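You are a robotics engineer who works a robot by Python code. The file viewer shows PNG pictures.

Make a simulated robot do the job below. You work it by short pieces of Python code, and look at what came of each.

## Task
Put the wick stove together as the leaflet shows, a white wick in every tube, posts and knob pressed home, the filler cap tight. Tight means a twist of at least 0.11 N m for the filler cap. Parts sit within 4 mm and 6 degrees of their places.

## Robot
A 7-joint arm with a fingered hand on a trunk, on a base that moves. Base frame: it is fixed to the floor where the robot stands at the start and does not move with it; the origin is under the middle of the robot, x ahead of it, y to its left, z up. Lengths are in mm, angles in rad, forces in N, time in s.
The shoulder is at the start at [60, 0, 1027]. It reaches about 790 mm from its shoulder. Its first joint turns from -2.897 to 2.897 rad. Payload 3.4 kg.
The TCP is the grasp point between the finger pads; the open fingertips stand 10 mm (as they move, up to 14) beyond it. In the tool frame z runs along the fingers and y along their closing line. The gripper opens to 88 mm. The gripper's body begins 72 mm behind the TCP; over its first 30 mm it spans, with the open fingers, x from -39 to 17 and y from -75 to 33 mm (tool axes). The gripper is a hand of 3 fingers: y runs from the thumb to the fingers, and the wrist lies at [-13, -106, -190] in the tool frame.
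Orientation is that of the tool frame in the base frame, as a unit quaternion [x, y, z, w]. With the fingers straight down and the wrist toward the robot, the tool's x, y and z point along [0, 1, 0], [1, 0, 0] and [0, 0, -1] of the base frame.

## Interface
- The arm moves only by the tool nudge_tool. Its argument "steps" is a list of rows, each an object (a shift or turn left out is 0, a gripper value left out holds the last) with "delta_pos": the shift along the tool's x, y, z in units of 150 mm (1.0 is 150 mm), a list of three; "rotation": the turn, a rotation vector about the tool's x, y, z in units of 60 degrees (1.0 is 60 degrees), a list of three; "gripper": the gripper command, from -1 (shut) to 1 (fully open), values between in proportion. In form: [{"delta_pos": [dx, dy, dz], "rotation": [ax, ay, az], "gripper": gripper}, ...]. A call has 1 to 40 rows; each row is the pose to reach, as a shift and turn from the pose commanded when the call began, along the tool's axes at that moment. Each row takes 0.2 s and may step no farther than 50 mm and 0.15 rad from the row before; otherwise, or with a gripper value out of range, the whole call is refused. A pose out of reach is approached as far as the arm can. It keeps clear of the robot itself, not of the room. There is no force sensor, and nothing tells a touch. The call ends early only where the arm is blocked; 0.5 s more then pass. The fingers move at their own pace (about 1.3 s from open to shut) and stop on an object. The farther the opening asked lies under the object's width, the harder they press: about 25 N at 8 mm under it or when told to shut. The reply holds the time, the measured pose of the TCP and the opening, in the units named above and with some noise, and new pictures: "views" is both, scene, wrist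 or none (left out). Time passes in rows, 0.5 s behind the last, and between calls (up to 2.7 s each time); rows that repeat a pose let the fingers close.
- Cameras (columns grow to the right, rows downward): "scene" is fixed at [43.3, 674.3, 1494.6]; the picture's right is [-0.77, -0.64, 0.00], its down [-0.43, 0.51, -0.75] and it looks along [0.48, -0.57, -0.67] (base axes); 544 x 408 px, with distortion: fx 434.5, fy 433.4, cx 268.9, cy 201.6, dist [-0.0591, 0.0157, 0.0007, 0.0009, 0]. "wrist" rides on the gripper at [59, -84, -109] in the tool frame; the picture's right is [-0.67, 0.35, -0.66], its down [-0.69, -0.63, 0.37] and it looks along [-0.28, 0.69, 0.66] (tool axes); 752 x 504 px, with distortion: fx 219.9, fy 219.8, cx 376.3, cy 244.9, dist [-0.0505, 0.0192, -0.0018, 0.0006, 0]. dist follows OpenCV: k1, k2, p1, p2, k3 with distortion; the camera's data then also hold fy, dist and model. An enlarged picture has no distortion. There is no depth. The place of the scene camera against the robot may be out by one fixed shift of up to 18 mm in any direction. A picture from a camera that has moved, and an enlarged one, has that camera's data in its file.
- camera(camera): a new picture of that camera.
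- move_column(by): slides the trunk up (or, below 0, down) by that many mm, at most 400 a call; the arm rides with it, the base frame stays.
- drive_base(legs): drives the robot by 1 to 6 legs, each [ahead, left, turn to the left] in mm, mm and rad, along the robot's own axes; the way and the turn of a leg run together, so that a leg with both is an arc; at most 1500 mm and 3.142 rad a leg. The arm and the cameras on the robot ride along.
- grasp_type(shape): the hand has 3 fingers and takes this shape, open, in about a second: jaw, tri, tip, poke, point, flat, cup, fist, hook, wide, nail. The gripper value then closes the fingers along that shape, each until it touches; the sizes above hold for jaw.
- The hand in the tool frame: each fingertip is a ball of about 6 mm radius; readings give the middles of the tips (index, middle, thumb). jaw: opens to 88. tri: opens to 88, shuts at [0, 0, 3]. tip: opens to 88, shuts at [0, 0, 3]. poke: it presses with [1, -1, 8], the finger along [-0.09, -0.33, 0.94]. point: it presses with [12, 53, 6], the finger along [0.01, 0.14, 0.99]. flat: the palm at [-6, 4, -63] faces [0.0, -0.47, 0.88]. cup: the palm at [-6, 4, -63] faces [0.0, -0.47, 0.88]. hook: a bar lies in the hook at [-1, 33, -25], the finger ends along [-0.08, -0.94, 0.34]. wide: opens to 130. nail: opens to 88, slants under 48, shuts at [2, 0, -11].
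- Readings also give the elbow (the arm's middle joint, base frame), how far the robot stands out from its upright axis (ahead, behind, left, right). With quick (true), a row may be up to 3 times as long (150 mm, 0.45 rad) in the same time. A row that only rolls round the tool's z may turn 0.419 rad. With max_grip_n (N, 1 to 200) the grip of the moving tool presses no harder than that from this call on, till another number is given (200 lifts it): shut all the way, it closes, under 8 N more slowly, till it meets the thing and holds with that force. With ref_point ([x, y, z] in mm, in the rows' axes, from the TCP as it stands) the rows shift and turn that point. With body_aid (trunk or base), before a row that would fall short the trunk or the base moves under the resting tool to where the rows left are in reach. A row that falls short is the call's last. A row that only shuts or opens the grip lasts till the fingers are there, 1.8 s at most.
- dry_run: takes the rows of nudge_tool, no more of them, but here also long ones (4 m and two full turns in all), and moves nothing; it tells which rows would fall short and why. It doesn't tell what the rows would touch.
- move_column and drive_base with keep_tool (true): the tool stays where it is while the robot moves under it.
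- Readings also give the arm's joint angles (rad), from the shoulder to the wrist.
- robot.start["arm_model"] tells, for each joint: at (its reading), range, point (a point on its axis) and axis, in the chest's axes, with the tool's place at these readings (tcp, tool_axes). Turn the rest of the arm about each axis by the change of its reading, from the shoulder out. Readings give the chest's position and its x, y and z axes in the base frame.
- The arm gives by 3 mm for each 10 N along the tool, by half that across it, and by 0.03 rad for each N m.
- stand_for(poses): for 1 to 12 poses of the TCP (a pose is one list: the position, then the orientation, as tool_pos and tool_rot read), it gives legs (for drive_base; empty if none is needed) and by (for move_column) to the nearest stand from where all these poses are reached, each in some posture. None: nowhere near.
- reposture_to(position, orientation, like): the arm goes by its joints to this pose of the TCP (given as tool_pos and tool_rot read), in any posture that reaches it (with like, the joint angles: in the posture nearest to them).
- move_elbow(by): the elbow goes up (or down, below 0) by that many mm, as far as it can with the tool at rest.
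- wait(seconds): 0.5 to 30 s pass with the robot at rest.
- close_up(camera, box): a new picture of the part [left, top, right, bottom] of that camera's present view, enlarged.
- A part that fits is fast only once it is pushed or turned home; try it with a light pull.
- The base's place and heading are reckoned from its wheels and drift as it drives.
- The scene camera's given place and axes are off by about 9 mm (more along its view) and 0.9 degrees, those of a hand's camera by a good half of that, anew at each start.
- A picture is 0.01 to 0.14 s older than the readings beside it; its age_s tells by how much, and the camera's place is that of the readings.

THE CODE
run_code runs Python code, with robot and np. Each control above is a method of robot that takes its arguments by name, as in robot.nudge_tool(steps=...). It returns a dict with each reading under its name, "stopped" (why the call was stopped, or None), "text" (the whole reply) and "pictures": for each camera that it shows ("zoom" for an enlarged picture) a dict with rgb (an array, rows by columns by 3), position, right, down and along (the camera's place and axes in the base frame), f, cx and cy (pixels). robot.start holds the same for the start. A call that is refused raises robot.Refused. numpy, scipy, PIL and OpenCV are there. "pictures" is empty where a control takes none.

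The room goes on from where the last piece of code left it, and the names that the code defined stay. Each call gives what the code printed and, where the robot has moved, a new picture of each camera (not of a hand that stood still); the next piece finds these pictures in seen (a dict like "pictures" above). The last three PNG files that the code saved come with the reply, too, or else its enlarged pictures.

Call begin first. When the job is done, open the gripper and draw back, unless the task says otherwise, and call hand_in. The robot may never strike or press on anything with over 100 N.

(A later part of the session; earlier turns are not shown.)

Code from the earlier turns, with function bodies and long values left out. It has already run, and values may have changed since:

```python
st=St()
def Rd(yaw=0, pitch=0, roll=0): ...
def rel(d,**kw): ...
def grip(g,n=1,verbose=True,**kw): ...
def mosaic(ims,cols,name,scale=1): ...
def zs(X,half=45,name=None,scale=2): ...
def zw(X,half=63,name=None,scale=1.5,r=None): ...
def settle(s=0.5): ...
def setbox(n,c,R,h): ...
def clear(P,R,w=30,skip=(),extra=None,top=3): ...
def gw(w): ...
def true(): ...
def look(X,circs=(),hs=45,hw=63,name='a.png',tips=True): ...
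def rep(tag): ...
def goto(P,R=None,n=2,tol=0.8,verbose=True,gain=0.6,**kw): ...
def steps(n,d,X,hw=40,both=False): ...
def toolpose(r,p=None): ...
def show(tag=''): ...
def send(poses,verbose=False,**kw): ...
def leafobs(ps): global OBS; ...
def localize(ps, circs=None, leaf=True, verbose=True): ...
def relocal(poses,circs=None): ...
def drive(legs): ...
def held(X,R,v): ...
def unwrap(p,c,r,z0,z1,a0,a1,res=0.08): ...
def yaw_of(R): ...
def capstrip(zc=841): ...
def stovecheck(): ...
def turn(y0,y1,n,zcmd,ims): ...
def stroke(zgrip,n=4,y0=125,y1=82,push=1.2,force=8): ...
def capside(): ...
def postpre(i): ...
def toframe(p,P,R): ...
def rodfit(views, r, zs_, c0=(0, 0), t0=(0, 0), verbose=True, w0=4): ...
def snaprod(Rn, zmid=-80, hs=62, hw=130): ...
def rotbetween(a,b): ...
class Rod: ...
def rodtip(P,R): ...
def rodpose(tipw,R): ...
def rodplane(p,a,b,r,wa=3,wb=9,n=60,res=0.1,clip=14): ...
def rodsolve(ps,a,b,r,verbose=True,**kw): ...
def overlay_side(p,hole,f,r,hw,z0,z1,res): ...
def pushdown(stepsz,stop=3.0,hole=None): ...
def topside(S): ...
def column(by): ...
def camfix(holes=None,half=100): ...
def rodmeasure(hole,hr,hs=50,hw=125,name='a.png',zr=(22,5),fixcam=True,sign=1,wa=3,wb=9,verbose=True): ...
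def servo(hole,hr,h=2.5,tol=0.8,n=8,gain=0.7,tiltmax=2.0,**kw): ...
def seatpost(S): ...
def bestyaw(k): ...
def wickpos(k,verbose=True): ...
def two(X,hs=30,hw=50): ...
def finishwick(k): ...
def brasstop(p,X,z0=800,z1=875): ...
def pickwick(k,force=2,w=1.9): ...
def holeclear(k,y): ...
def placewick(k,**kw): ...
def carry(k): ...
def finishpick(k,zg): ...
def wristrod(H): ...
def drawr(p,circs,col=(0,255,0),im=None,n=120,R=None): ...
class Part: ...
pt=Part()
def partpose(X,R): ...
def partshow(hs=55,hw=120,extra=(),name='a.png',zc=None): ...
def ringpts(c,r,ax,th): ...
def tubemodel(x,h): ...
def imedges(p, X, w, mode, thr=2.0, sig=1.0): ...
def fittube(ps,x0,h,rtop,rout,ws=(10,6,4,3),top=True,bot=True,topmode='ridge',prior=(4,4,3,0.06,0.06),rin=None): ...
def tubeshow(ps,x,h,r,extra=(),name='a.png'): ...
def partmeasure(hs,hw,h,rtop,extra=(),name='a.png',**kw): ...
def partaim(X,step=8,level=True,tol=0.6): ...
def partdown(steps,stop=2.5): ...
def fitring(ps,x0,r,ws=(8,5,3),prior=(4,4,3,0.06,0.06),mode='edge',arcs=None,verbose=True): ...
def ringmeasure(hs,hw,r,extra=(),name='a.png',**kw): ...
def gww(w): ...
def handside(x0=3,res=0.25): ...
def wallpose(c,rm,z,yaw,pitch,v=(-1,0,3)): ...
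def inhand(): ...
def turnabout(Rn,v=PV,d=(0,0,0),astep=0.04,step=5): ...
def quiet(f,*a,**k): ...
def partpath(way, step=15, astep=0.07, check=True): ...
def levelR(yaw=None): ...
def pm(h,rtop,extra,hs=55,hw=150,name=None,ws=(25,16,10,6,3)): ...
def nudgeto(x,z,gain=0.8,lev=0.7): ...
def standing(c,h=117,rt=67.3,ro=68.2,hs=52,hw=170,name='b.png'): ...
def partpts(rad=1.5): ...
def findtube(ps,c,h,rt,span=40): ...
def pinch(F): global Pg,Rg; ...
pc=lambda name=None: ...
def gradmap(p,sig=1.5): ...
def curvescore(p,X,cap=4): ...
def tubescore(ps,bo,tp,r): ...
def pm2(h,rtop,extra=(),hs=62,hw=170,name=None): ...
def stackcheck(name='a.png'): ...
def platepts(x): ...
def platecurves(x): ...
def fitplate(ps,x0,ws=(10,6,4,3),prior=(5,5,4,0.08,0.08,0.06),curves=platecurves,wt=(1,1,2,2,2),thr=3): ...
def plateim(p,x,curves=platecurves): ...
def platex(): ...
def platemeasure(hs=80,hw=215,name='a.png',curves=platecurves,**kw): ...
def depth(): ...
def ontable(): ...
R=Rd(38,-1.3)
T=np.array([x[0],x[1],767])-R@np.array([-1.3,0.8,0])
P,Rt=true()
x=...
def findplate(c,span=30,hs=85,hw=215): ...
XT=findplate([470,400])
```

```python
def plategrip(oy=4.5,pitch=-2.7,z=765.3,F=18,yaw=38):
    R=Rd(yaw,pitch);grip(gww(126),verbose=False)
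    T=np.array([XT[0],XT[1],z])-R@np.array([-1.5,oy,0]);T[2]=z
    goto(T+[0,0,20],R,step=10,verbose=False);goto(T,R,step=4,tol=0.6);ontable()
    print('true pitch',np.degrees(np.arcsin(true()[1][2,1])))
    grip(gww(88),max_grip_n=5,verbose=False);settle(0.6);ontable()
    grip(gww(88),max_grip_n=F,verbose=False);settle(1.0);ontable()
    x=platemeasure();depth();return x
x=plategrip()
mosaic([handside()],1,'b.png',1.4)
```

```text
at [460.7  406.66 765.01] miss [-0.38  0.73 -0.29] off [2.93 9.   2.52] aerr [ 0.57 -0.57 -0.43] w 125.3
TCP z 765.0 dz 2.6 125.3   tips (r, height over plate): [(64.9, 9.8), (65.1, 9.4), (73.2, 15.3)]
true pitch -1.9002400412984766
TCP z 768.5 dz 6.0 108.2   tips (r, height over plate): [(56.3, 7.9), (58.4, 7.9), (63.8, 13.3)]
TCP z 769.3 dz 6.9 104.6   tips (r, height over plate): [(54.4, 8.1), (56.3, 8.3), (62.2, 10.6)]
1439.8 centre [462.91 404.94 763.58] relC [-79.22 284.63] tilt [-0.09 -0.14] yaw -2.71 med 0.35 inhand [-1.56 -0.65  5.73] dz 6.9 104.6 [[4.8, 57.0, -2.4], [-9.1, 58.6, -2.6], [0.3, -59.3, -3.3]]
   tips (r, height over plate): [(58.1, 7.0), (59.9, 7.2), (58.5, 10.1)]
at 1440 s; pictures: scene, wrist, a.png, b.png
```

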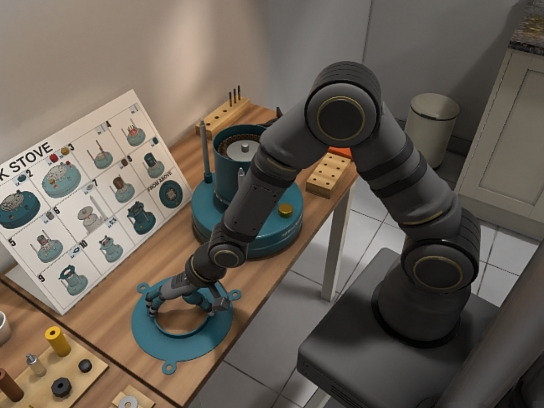

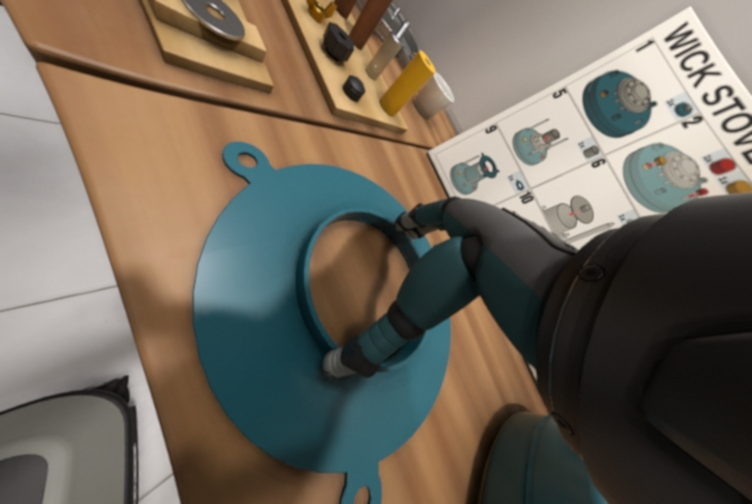

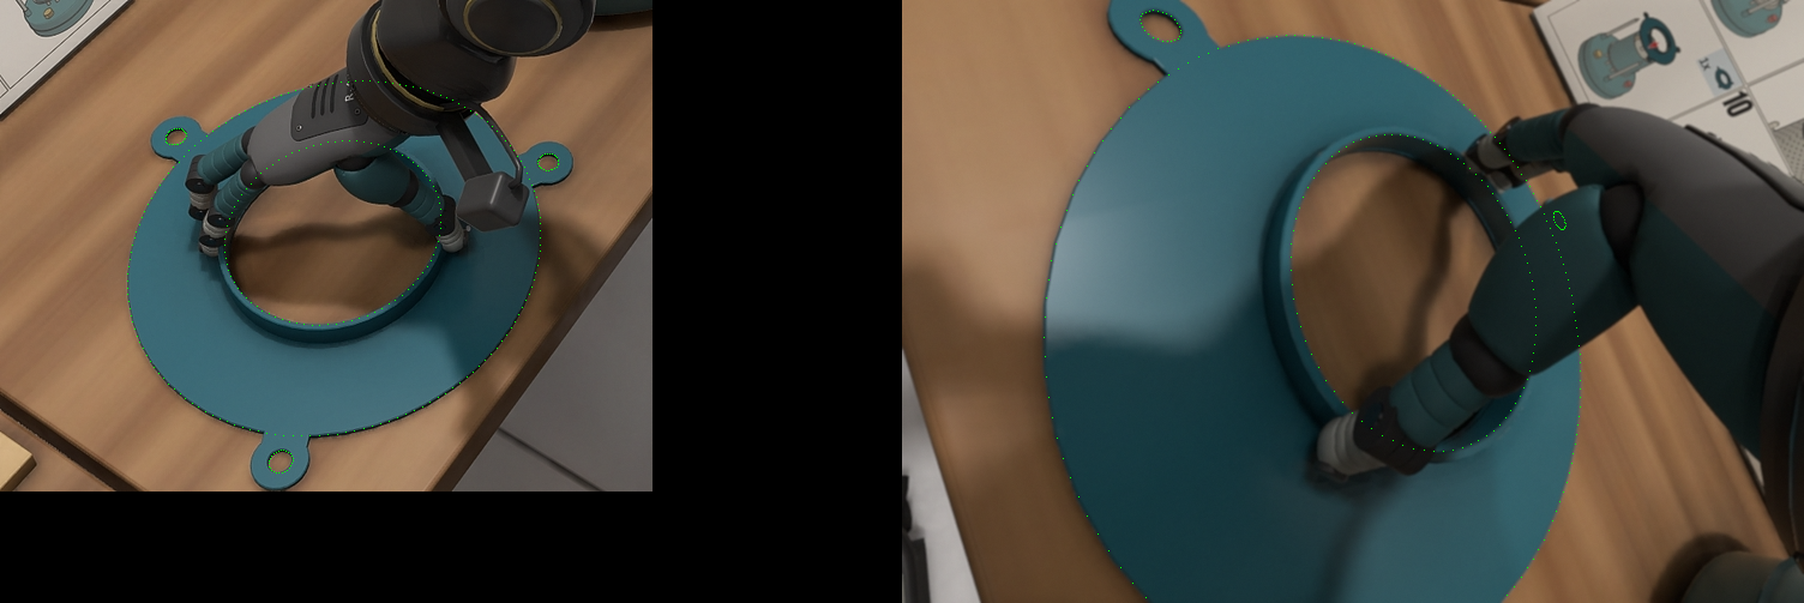

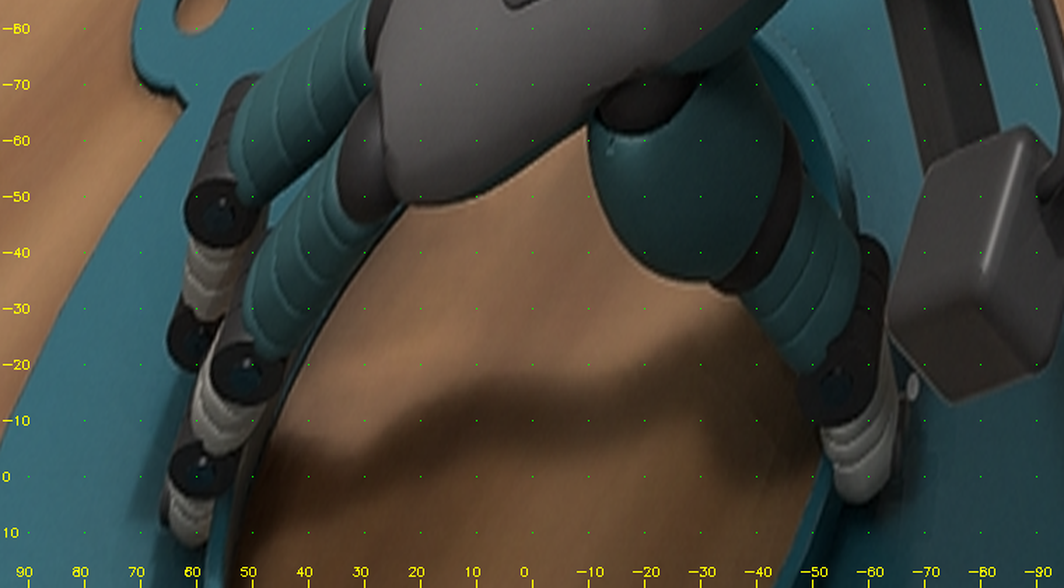

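```python
def plategrip2(oy=4.5,pitch=-3.6,F=18,yaw=38,w=122):
    global XT
    R=Rd(yaw,pitch)
    T=np.array([XT[0],XT[1],770])-R@np.array([-1.5,oy,-7]);T[2]=770
    goto(T,R,step=4,tol=0.6);ontable();b0=(true()[0]-st.P)[2]
    print('true pitch',np.degrees(np.arcsin(true()[1][2,1])))
    rel([0,0,-4],step=2,verbose=False);ontable()
    for i in range(4):
        rel([0,0,-1.3],step=2,verbose=False);ontable()
        if (true()[0]-st.P)[2]-b0>1.6: break
    grip(gww(88),max_grip_n=F,verbose=False);settle(1.2);ontable()
    x=platemeasure();depth();return x
XT=np.array([x[0],x[1],763,0,0,x[5]])
grip(gww(122),verbose=False);rel([0,0,4],step=2,verbose=False);ontable();x=platemeasure(name=None);XT=np.array([x[0],x[1],763,0,0,x[5]])
x=plategrip2()
mosaic([handside()],1,'b.png',1.4)
```

```text
TCP z 769.7 dz 3.2 123.4   tips (r, height over plate): [(67.3, 13.5), (67.6, 11.8), (67.4, 19.6)]
1442.2 centre [463.57 404.93 763.61] relC [-78.56 284.62] tilt [ 0.16 -0.17] yaw -2.87 med 0.33 inhand [-2.38  1.01  6.02] dz 3.2 123.4 [[4.7, 67.0, -9.1], [-9.3, 67.3, -7.4], [-0.5, -67.5, -10.7]]
at [459.02 403.39 769.92] miss [ 0.26  0.32 -0.08] off [3.38 9.15 2.61] aerr [ 0.48 -0.49 -0.33] w 123.4
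TCP z 769.9 dz 2.7 123.4   tips (r, height over plate): [(63.1, 12.6), (63.5, 10.9), (71.4, 21.0)]
true pitch -2.917412148147177
TCP z 765.6 dz 2.3 123.4   tips (r, height over plate): [(63.1, 8.2), (63.4, 6.5), (71.5, 16.7)]
TCP z 765.3 dz 3.4 123.5   tips (r, height over plate): [(62.8, 8.1), (63.0, 6.4), (71.9, 16.3)]
TCP z 763.7 dz 3.0 123.7   tips (r, height over plate): [(63.0, 6.9), (63.3, 5.2), (71.7, 14.2)]
TCP z 763.3 dz 3.9 123.2   tips (r, height over plate): [(63.3, 6.8), (64.9, 5.0), (71.4, 13.5)]
TCP z 763.4 dz 5.4 123.1   tips (r, height over plate): [(63.4, 7.4), (63.1, 6.1), (71.3, 13.1)]
TCP z 765.4 dz 7.4 109.1   tips (r, height over plate): [(59.2, 4.5), (63.9, 4.7), (59.8, 8.8)]
1449.3 centre [463.91 404.68 762.52] relC [-78.22 284.37] tilt [ 0.03 -0.07] yaw -2.82 med 0.32 inhand [-1.26  0.12  2.85] dz 7.4 109.1 [[4.8, 58.8, -3.2], [-9.1, 63.3, -3.4], [0.5, -59.9, -5.4]]
   tips (r, height over plate): [(59.1, 5.0), (63.8, 5.1), (59.9, 9.3)]
at 1449 s; pictures: scene, wrist, a.png, b.png
```

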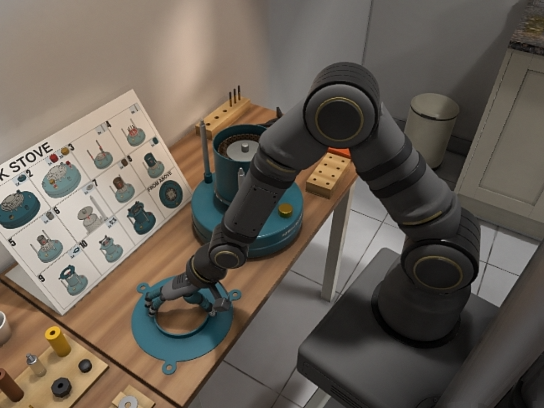

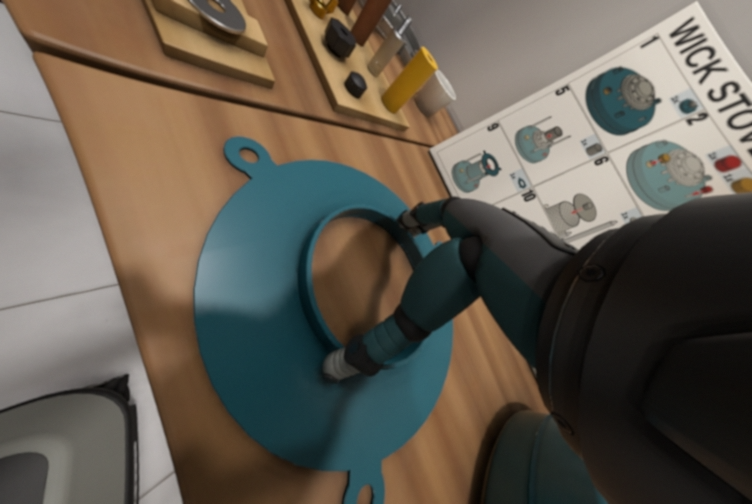

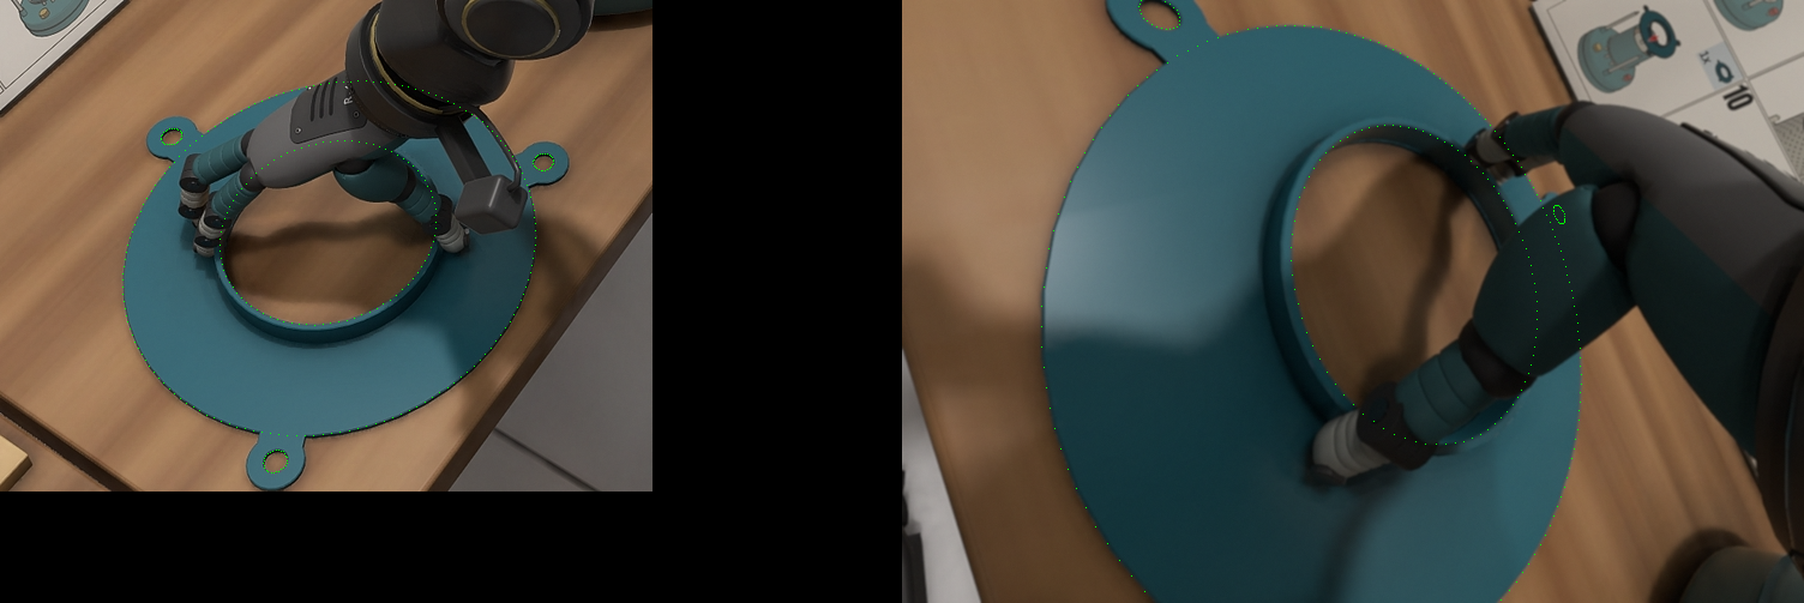

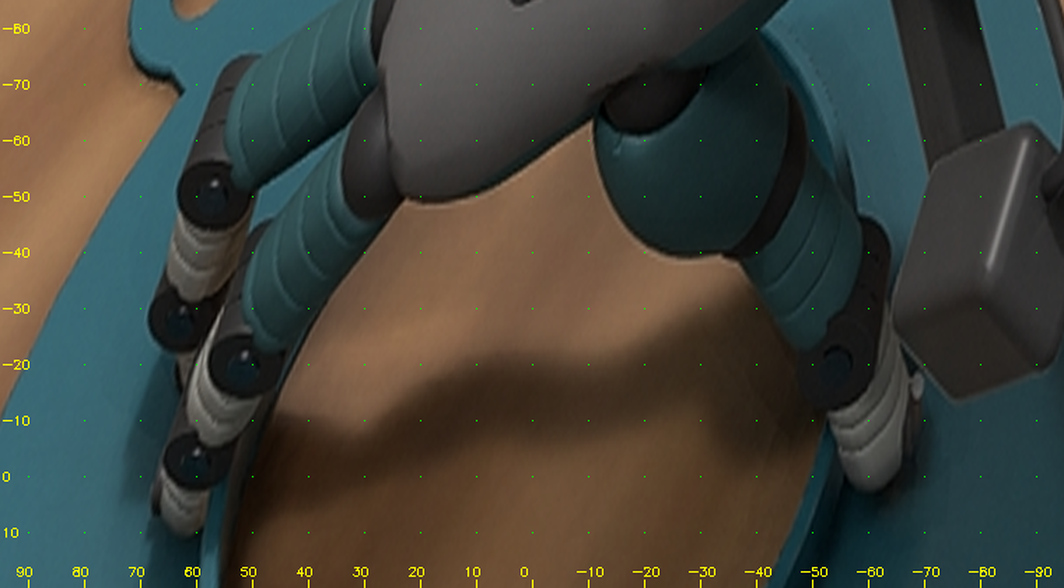

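```python
def pl(name=None):
    x=quiet(platemeasure,name=name);P,R=true()
    print('t %.1f z %.1f tilt %s yaw %.1f med %.2f inhand %s dz %.1f'%(st.r['t'],x[2],np.degrees(x[3:5]).round(1),np.degrees(x[5]),fitplate.med,pt.top.round(1),(P-st.P)[2]),np.array(st.r['fingertips'])[:,1:].ravel(),end='');depth();return x
for i in range(7):
    rel([0,0,1.6],step=2,verbose=False);settle(0.6)
    if i<3: quiet(ontable)
    x=pl('a.png')
    if st.r['width']<97: break
```

```text
t 1450.7 z 762.3 tilt [-0.5  0.1] yaw -2.8 med 0.36 inhand [-1.   0.9  4.2] dz 6.9 [ 57.5  -2.2  59.6  -3.2 -59.4  -3.8]   tips (r, height over plate): [(57.1, 4.9), (59.4, 5.8), (60.1, 9.7)]
t 1451.8 z 763.3 tilt [-0.1  0.3] yaw -2.8 med 0.31 inhand [-1.3 -0.   3.9] dz 6.0 [ 57.5  -2.2  59.6  -3.2 -59.4  -3.8]   tips (r, height over plate): [(58.0, 5.0), (60.2, 5.9), (59.2, 8.9)]
t 1452.8 z 763.6 tilt [ 0.2 -0.3] yaw -2.8 med 0.33 inhand [-1.6 -0.9  5.8] dz 6.6 [ 58.   -1.7  59.5  -2.8 -59.4  -3.8]   tips (r, height over plate): [(59.5, 5.8), (61.0, 7.0), (58.3, 11.2)]
t 1454.0 z 763.0 tilt [-0.1  0.3] yaw -2.8 med 0.32 inhand [-1.6 -0.3  5.4] dz 4.0 [ 57.1  -1.8  58.5  -2.9 -59.4  -3.8]   tips (r, height over plate): [(58.0, 5.4), (59.4, 6.4), (58.9, 11.1)]
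t 1455.4 z 763.6 tilt [ 0.2 -0.2] yaw -3.0 med 0.32 inhand [-1.3 -1.3  6.9] dz 4.5 [ 57.1  -1.8  57.2  -2.3 -58.4  -4.1]   tips (r, height over plate): [(59.1, 6.4), (59.4, 7.0), (56.7, 13.1)]
t 1456.6 z 763.5 tilt [-0.1  0.5] yaw -2.8 med 0.33 inhand [-1.2 -1.6  7.4] dz 3.3 [ 55.9  -2.2  57.2  -2.3 -59.8  -3.2]   tips (r, height over plate): [(58.2, 7.3), (59.7, 7.2), (57.7, 13.0)]
t 1457.7 z 763.5 tilt [-0.2  0.5] yaw -2.9 med 0.32 inhand [-1.1 -2.2  7.2] dz 1.4 [ 55.3  -1.5  56.   -1.4 -59.8  -3.2]   tips (r, height over plate): [(58.2, 6.1), (59.0, 5.8), (57.1, 13.1)]
at 1458 s; pictures: scene, wrist, a.png
```

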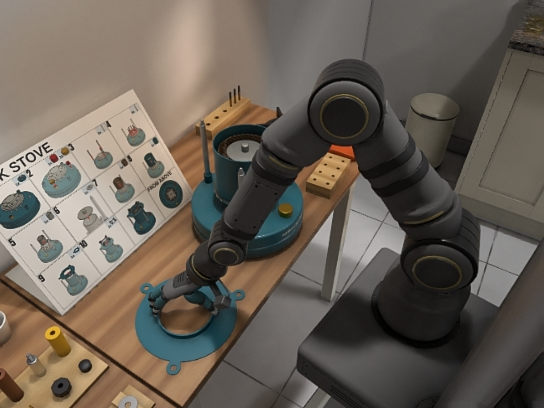

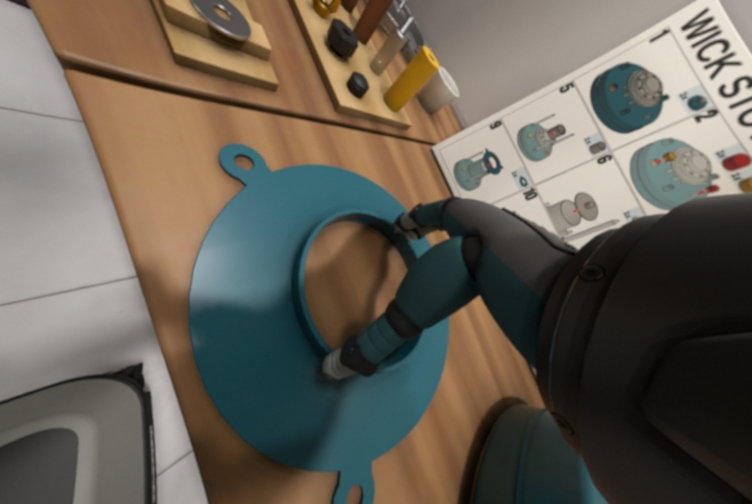

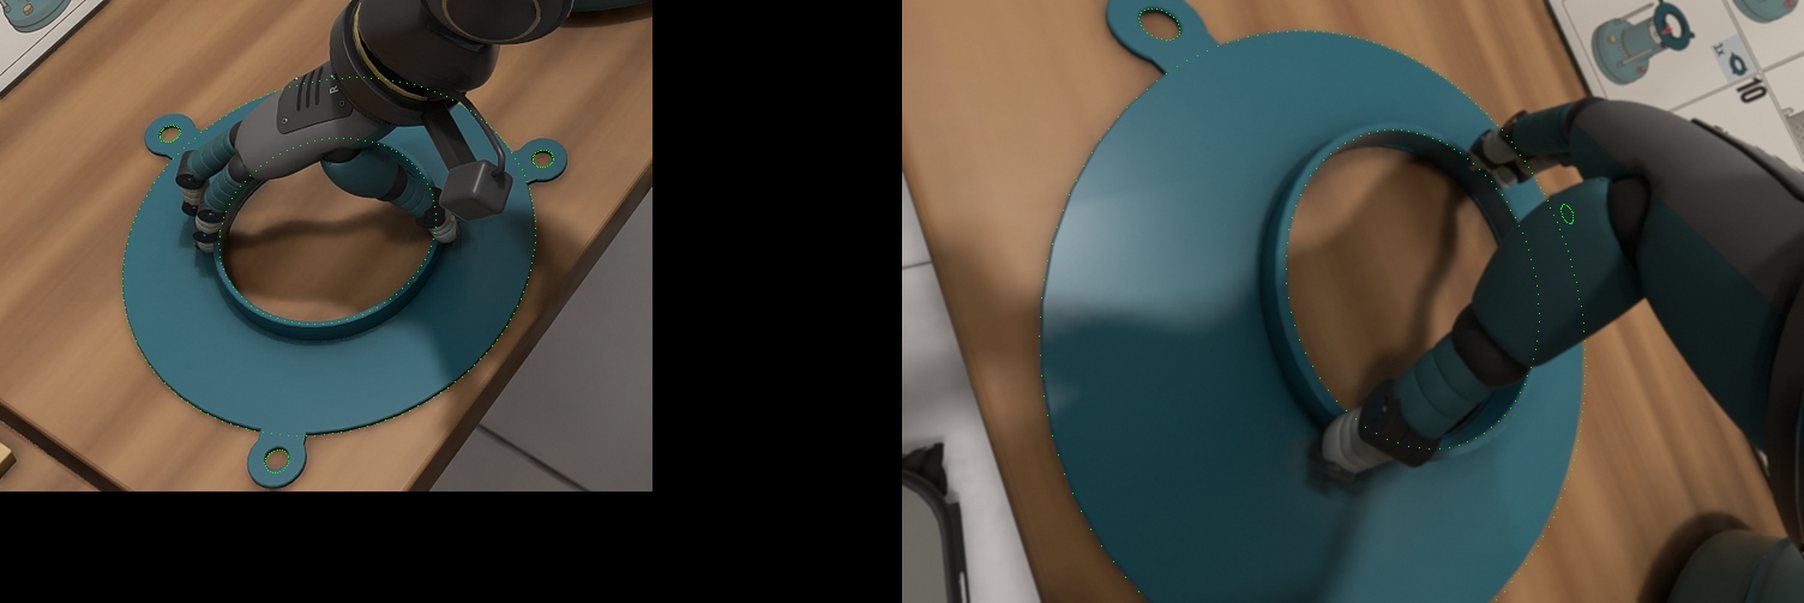

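```python
def tipsline():
    print('      y',np.array(st.r['fingertips'])[:,1],'plate y in hand (if unmoved) %.1f'%pt.top[1],'pitch %.1f'%np.degrees(np.arcsin(true()[1][2,1])))
def plategrip3(oy=3.0,F=15,yaw=38,steps=((118,3.0,0.0),(113,2.0,-0.5),(108,1.2,-1.1),(103,1.0,-1.6))):
    R=Rd(yaw,0.5)
    T=np.array([XT[0],XT[1],770])-R@np.array([-1.5,oy,-7]);T[2]=770
    goto(T,R,step=4,tol=0.6,verbose=False);b0=(true()[0]-st.P)[2]
    rel([0,0,-7],step=2,verbose=False)
    for i in range(4):
        rel([0,0,-1.3],step=2,verbose=False)
        if (true()[0]-st.P)[2]-b0>1.3: break
    ontable();tipsline()
    for w,dz,pitch in steps:
        send([(st.P+[0,0,dz],Rd(yaw,pitch),gww(w))]*2,max_grip_n=5);ontable();tipsline()
    grip(gww(88),max_grip_n=F,verbose=False);settle(1.2);ontable()
    return pl('a.png')
rel([0,0,-1.5],step=2,verbose=False);grip(gww(124),verbose=False);settle();quiet(ontable);x=pl();XT=np.array([x[0],x[1],763,0,0,x[5]])
x=plategrip3()
mosaic([handside()],1,'b.png',1.4)
```

```text
t 1459.9 z 763.1 tilt [2.8 1.1] yaw -3.2 med 0.64 inhand [-3.9  4.7  7.2] dz 2.8 [ 66.9  -8.5  67.4  -8.2 -68.6 -10. ]   tips (r, height over plate): [(63.1, 15.4), (62.9, 15.4), (73.4, 17.2)]
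TCP z 759.7 dz 3.8 123.5   tips (r, height over plate): [(64.0, 6.2), (64.8, 5.9), (73.0, 7.2)]
      y [ 66.9  67.4 -69.8] plate y in hand (if unmoved) 3.1 pitch 0.8
TCP z 761.8 dz 2.9 119.5   tips (r, height over plate): [(59.3, 5.7), (62.2, 5.5), (67.9, 5.9)]
      y [ 62.   64.6 -65. ] plate y in hand (if unmoved) 2.9 pitch 0.6
TCP z 764.1 dz 3.2 115.9   tips (r, height over plate): [(59.8, 7.2), (62.0, 6.3), (63.7, 7.4)]
      y [ 61.   63.  -62.2] plate y in hand (if unmoved) 1.5 pitch 0.0
TCP z 766.0 dz 3.9 112.8   tips (r, height over plate): [(58.6, 7.7), (59.8, 6.8), (62.8, 8.8)]
      y [ 60.1  61.2 -60.9] plate y in hand (if unmoved) 1.9 pitch -0.2
TCP z 767.2 dz 4.1 111.9   tips (r, height over plate): [(59.4, 8.6), (60.8, 7.7), (60.9, 9.4)]
      y [ 60.1  61.2 -59.9] plate y in hand (if unmoved) 1.0 pitch -0.5
TCP z 767.9 dz 4.7 108.2   tips (r, height over plate): [(57.5, 8.5), (58.9, 7.4), (59.4, 9.3)]
t 1471.1 z 763.4 tilt [ 0.1 -0.3] yaw -2.5 med 0.32 inhand [1.3 0.1 4.4] dz 4.7 [ 57.6  -4.   58.7  -3.  -58.9  -4.1]   tips (r, height over plate): [(57.7, 8.0), (59.6, 7.0), (58.9, 9.0)]
at 1471 s; pictures: scene, wrist, a.png, b.png
```

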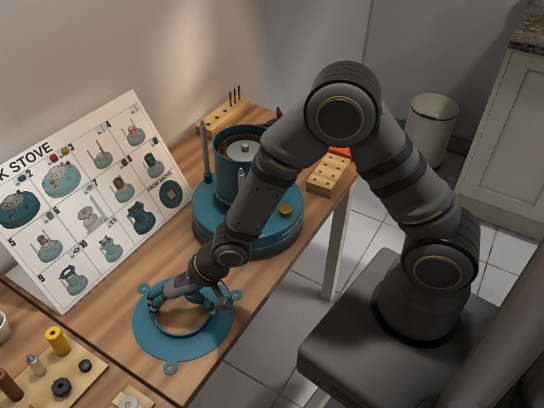

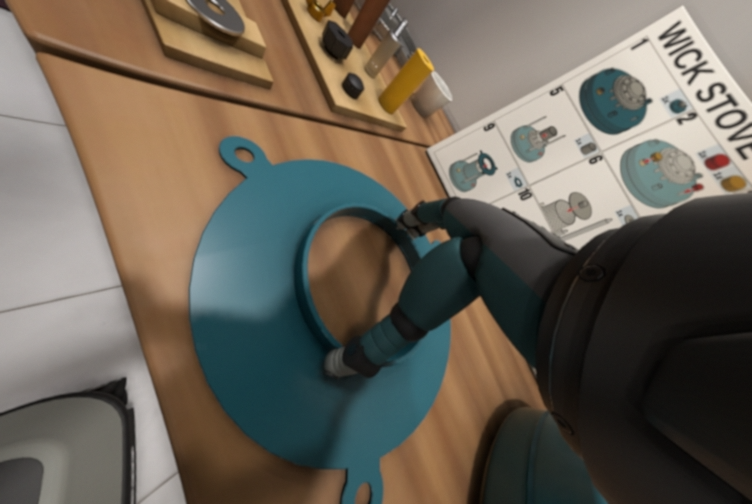

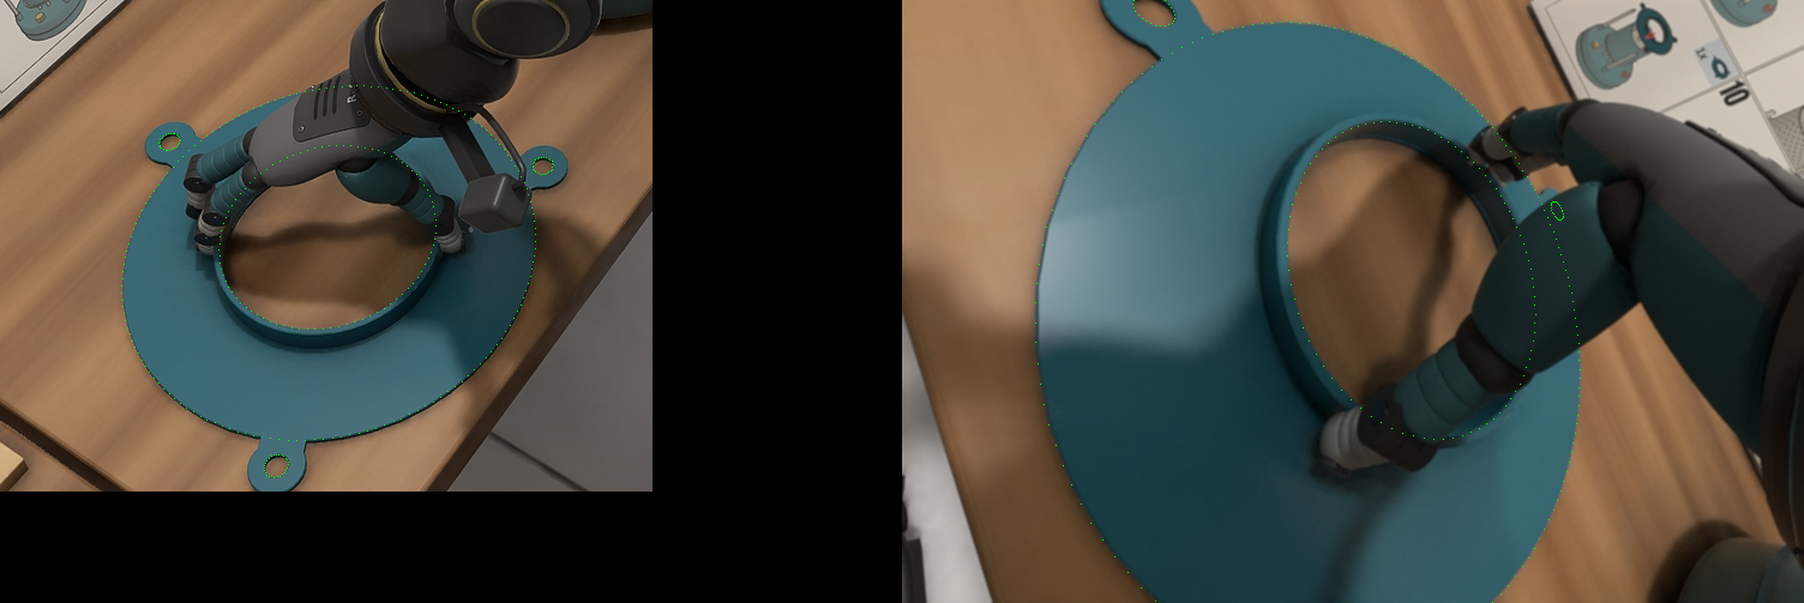

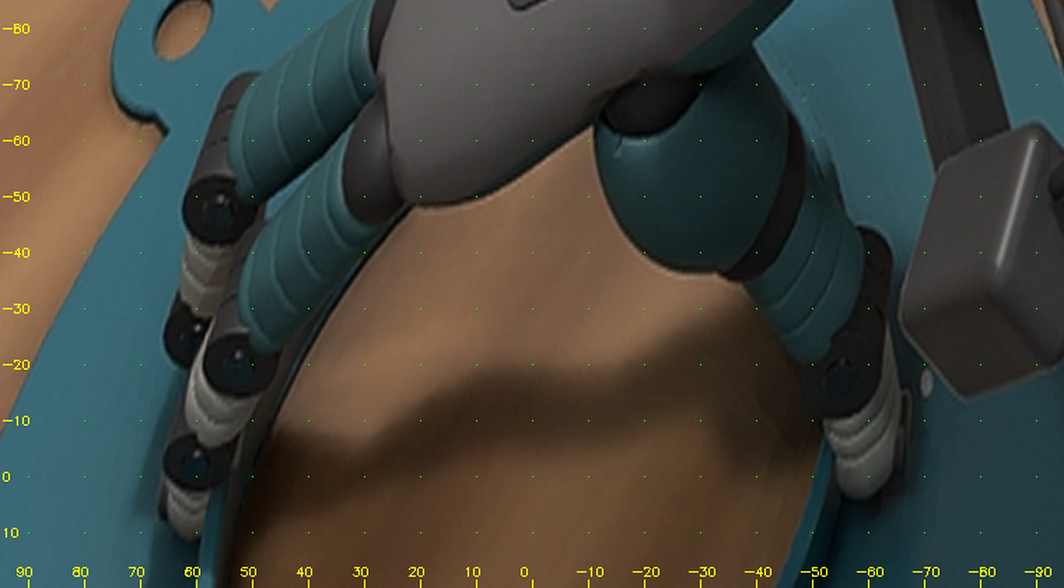

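```python
XT=np.array([x[0],x[1],763,0,0,x[5]]);u=st.R[:,1]*[1,1,0]
grip(gww(88),max_grip_n=3,verbose=False);settle(0.8);ontable();tipsline()
for i in range(3):
    rel(-u*1.7+[0,0,-0.5],step=2,verbose=False);settle(0.5);quiet(ontable);x=pl();XT=np.array([x[0],x[1],763,0,0,x[5]])
grip(gww(88),max_grip_n=15,verbose=False);settle(1.2);quiet(ontable);x=pl('a.png')
mosaic([handside()],1,'b.png',1.4)
```

```text
TCP z 767.6 dz 4.5 108.7   tips (r, height over plate): [(59.5, 8.2), (60.4, 7.1), (60.5, 10.4)]
      y [ 59.7  59.8 -60.2] plate y in hand (if unmoved) 0.4 pitch -0.5
t 1473.8 z 762.9 tilt [ 0.  -0.1] yaw -2.5 med 0.30 inhand [1.  1.4 4.2] dz 4.5 [ 59.7  -4.1  59.8  -3.  -60.2  -5.3]   tips (r, height over plate): [(58.5, 7.8), (59.3, 6.7), (61.6, 9.9)]
t 1474.8 z 763.1 tilt [ 0. -0.] yaw -2.4 med 0.32 inhand [1.1 1.3 3.7] dz 4.6 [ 59.8  -5.2  61.3  -3.6 -60.2  -5.3]   tips (r, height over plate): [(58.6, 8.6), (60.7, 7.0), (61.5, 9.2)]
t 1475.8 z 763.4 tilt [ 0.2 -0.3] yaw -2.3 med 0.35 inhand [1.  1.  3.7] dz 5.4 [ 59.8  -5.2  61.3  -3.6 -61.   -5. ]   tips (r, height over plate): [(58.9, 8.8), (61.0, 7.2), (62.0, 8.8)]
t 1477.8 z 763.2 tilt [ 0.2 -0.2] yaw -2.2 med 0.32 inhand [1.1 0.6 4. ] dz 5.5 [ 58.6  -3.7  59.1  -2.8 -59.3  -3.7]   tips (r, height over plate): [(58.2, 7.6), (59.4, 6.8), (59.9, 7.7)]
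at 1478 s; pictures: scene, wrist, a.png, b.png
```

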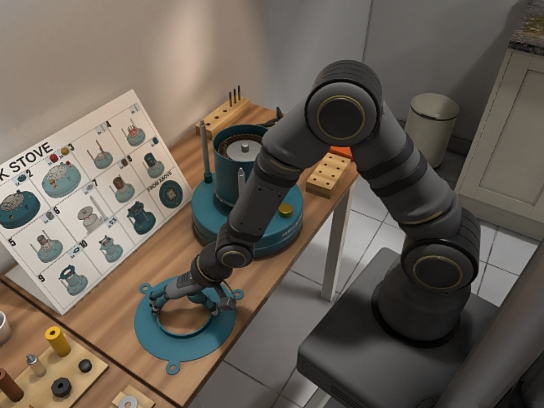

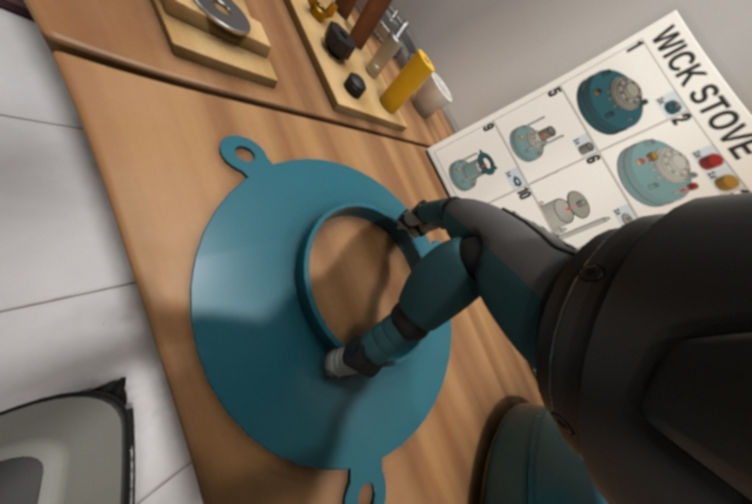

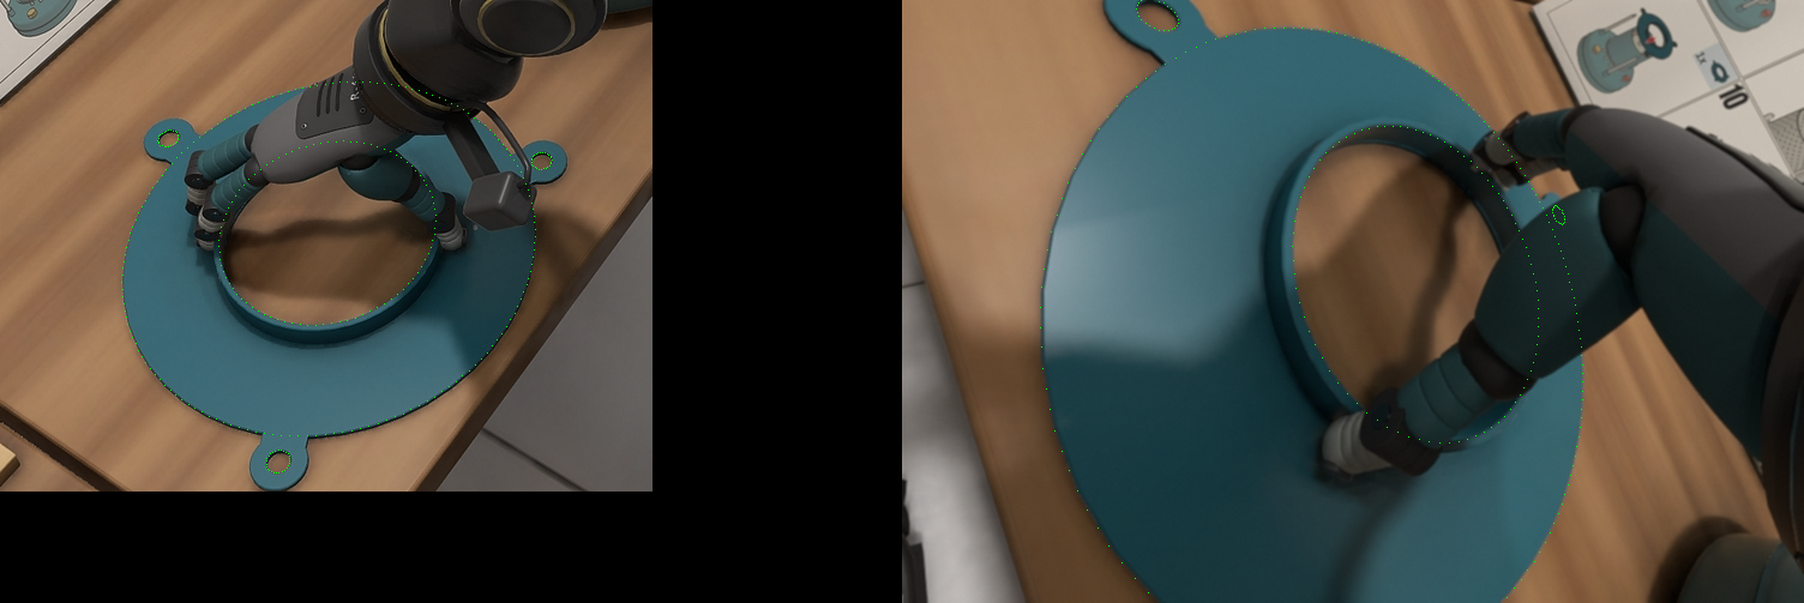

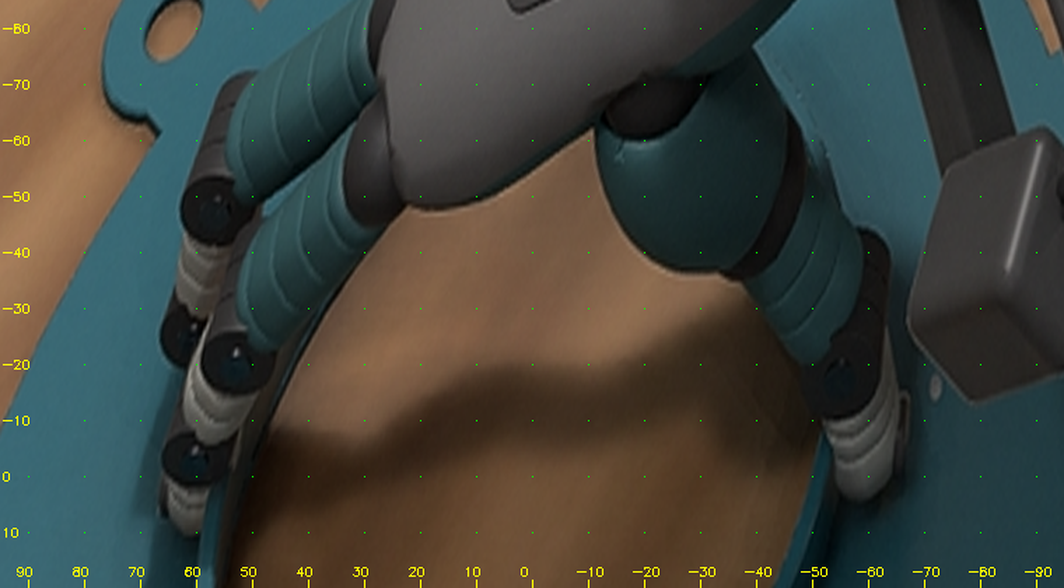

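```python
rel(u*2.5+[0,0,1.5],step=2,verbose=False);settle(0.6);quiet(ontable);x=pl()
for i in range(6):
    rel([0,0,1.6],step=2,verbose=False);settle(0.6)
    if i<2: quiet(ontable)
    x=pl('a.png')
    if st.r['width']<97: break
```

```text
t 1479.1 z 763.2 tilt [ 0.  -0.1] yaw -2.4 med 0.31 inhand [1.1 0.1 3.9] dz 4.0 [ 57.3  -3.3  58.3  -2.6 -58.8  -3.7]   tips (r, height over plate): [(57.3, 7.0), (59.1, 6.3), (58.9, 7.8)]
t 1480.5 z 763.1 tilt [ 0.1 -0.3] yaw -2.4 med 0.35 inhand [ 0.6 -0.1  4.5] dz 2.8 [ 57.9  -2.2  58.4  -2.3 -58.8  -4. ]   tips (r, height over plate): [(58.1, 6.5), (59.3, 6.6), (58.7, 8.7)]
t 1481.4 z 763.6 tilt [ 0.2 -0.1] yaw -2.3 med 0.31 inhand [ 0.7 -0.1  4.2] dz 1.4 [ 56.6  -2.4  58.4  -2.3 -58.8  -4. ]   tips (r, height over plate): [(56.9, 6.4), (59.3, 6.3), (58.6, 8.4)]
t 1482.6 z 764.4 tilt [0.7 0.4] yaw -2.2 med 0.35 inhand [0.8 0.2 5.4] dz 1.9 [ 56.6  -2.4  58.4  -2.3 -58.8  -4. ]   tips (r, height over plate): [(56.5, 7.8), (59.0, 7.7), (59.0, 9.3)]
t 1483.9 z 766.9 tilt [0.5 1. ] yaw -2.3 med 0.26 inhand [ 1.1 -0.2  5. ] dz 2.4 [ 56.6  -2.4  57.3  -0.7 -58.8  -4. ]   tips (r, height over plate): [(56.8, 7.7), (58.3, 5.8), (58.7, 8.8)]
t 1485.0 z 768.5 tilt [1.  0.6] yaw -2.5 med 0.30 inhand [ 1.4 -0.7  5.6] dz 3.0 [ 56.6  -2.4  57.3  -0.7 -58.8  -4. ]   tips (r, height over plate): [(57.3, 8.3), (58.9, 6.6), (58.1, 9.2)]
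t 1486.4 z 769.7 tilt [1.  0.6] yaw -2.7 med 0.30 inhand [ 1.2 -0.9  5.6] dz 2.6 [ 57.5  -2.5  57.3  -0.7 -58.8  -4. ]   tips (r, height over plate): [(58.4, 8.6), (58.9, 6.8), (58.0, 9.1)]
at 1486 s; pictures: scene, wrist, a.png
```

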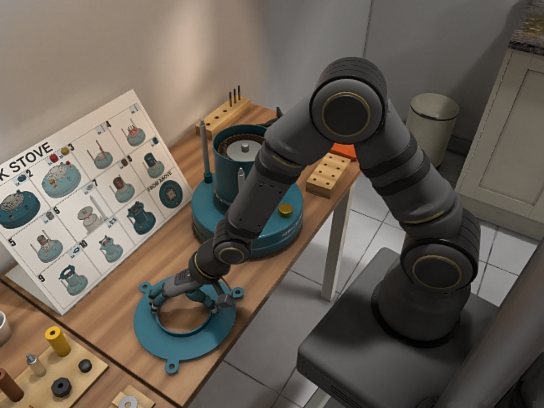

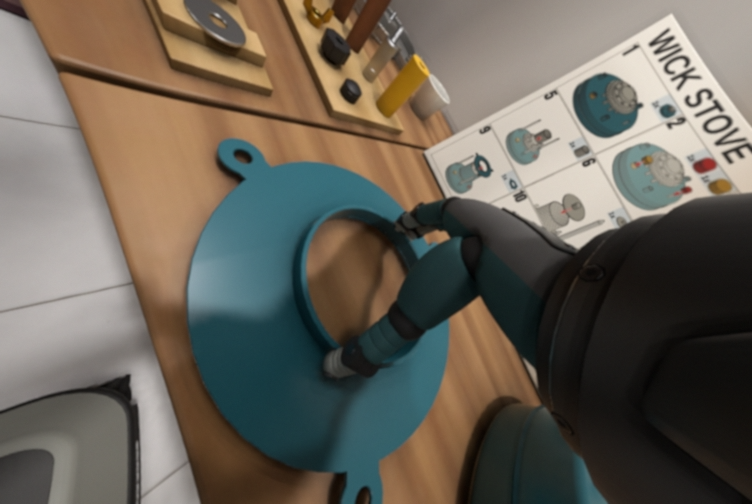

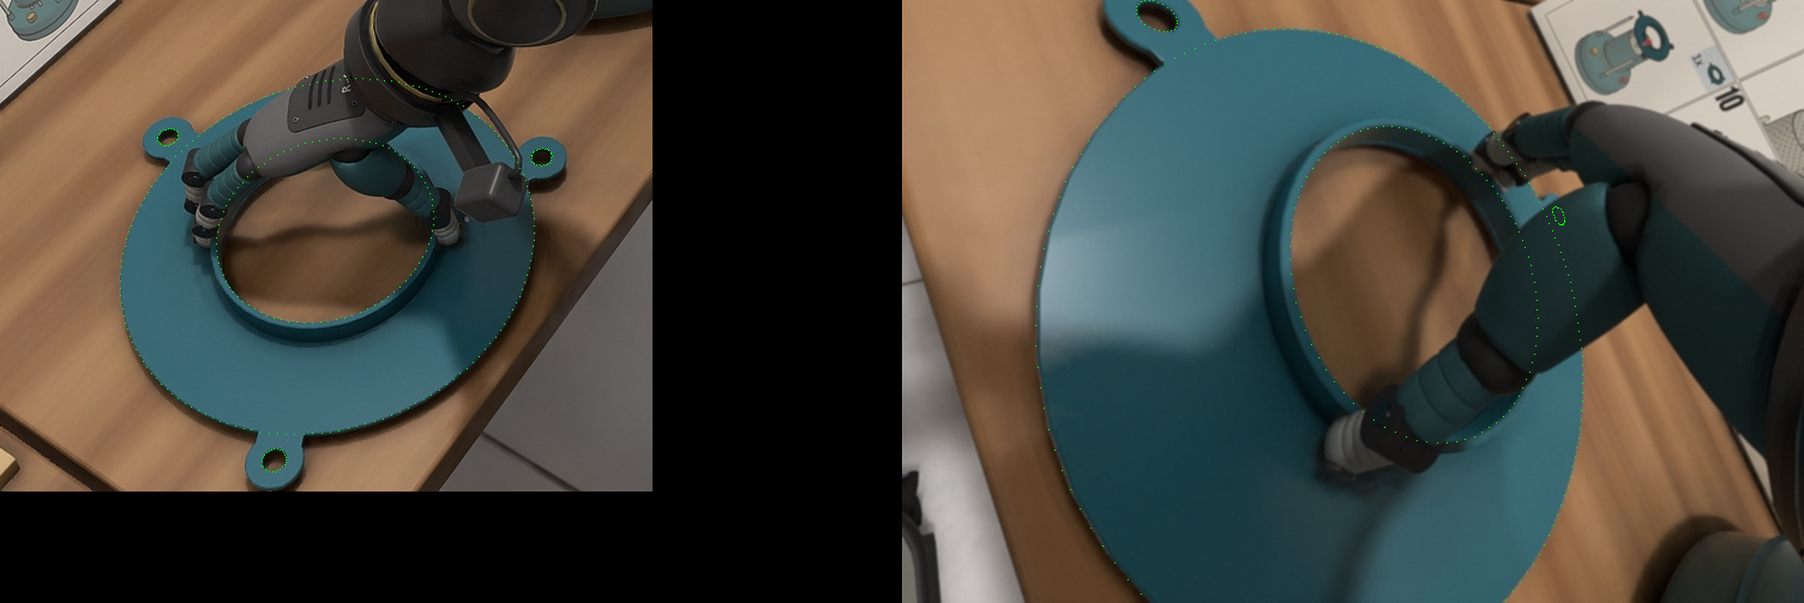

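```python
for d in ([30,35,0],[-20,-45,3],[25,45,-3],[-15,-45,3],[0,30,-3]):
    rel(d,step=12,verbose=False);settle(0.8);x=pl('a.png')
    if st.r['width']<97: break
```

```text
t 1488.5 z 771.8 tilt [0.4 1.4] yaw -2.3 med 0.33 inhand [ 0.7 -1.2  5.5] dz 4.6 [ 56.7  -2.2  56.9  -1.6 -58.8  -4. ]   tips (r, height over plate): [(58.1, 8.3), (58.9, 7.4), (57.6, 9.0)]
t 1490.8 z 773.3 tilt [0.2 1.7] yaw -2.4 med 0.30 inhand [ 1.5 -0.8  5.6] dz 3.2 [ 56.7  -2.2  56.9  -1.6 -58.8  -4. ]   tips (r, height over plate): [(57.6, 8.4), (58.6, 7.5), (58.1, 9.1)]
t 1493.0 z 771.2 tilt [-0.1  1.8] yaw -2.4 med 0.32 inhand [ 0.6 -1.1  6.1] dz 4.6 [ 57.8  -1.3  56.9  -1.6 -60.   -3.8]   tips (r, height over plate): [(59.0, 7.9), (58.7, 7.7), (59.0, 9.6)]
t 1495.0 z 772.9 tilt [-0.2  1.8] yaw -2.3 med 0.30 inhand [ 0.5 -1.3  6.2] dz 3.3 [ 57.8  -1.3  57.5  -0.8 -60.   -3.8]   tips (r, height over plate): [(59.2, 7.9), (59.6, 6.9), (58.7, 9.7)]
t 1496.9 z 769.7 tilt [0.2 1.5] yaw -3.0 med 0.32 inhand [ 1.4 -0.9  6.3] dz 3.3 [ 57.8  -1.3  57.5  -0.8 -60.9  -3.7]   tips (r, height over plate): [(58.7, 8.1), (59.2, 7.2), (60.1, 9.6)]
at 1497 s; pictures: scene, wrist, a.png
```

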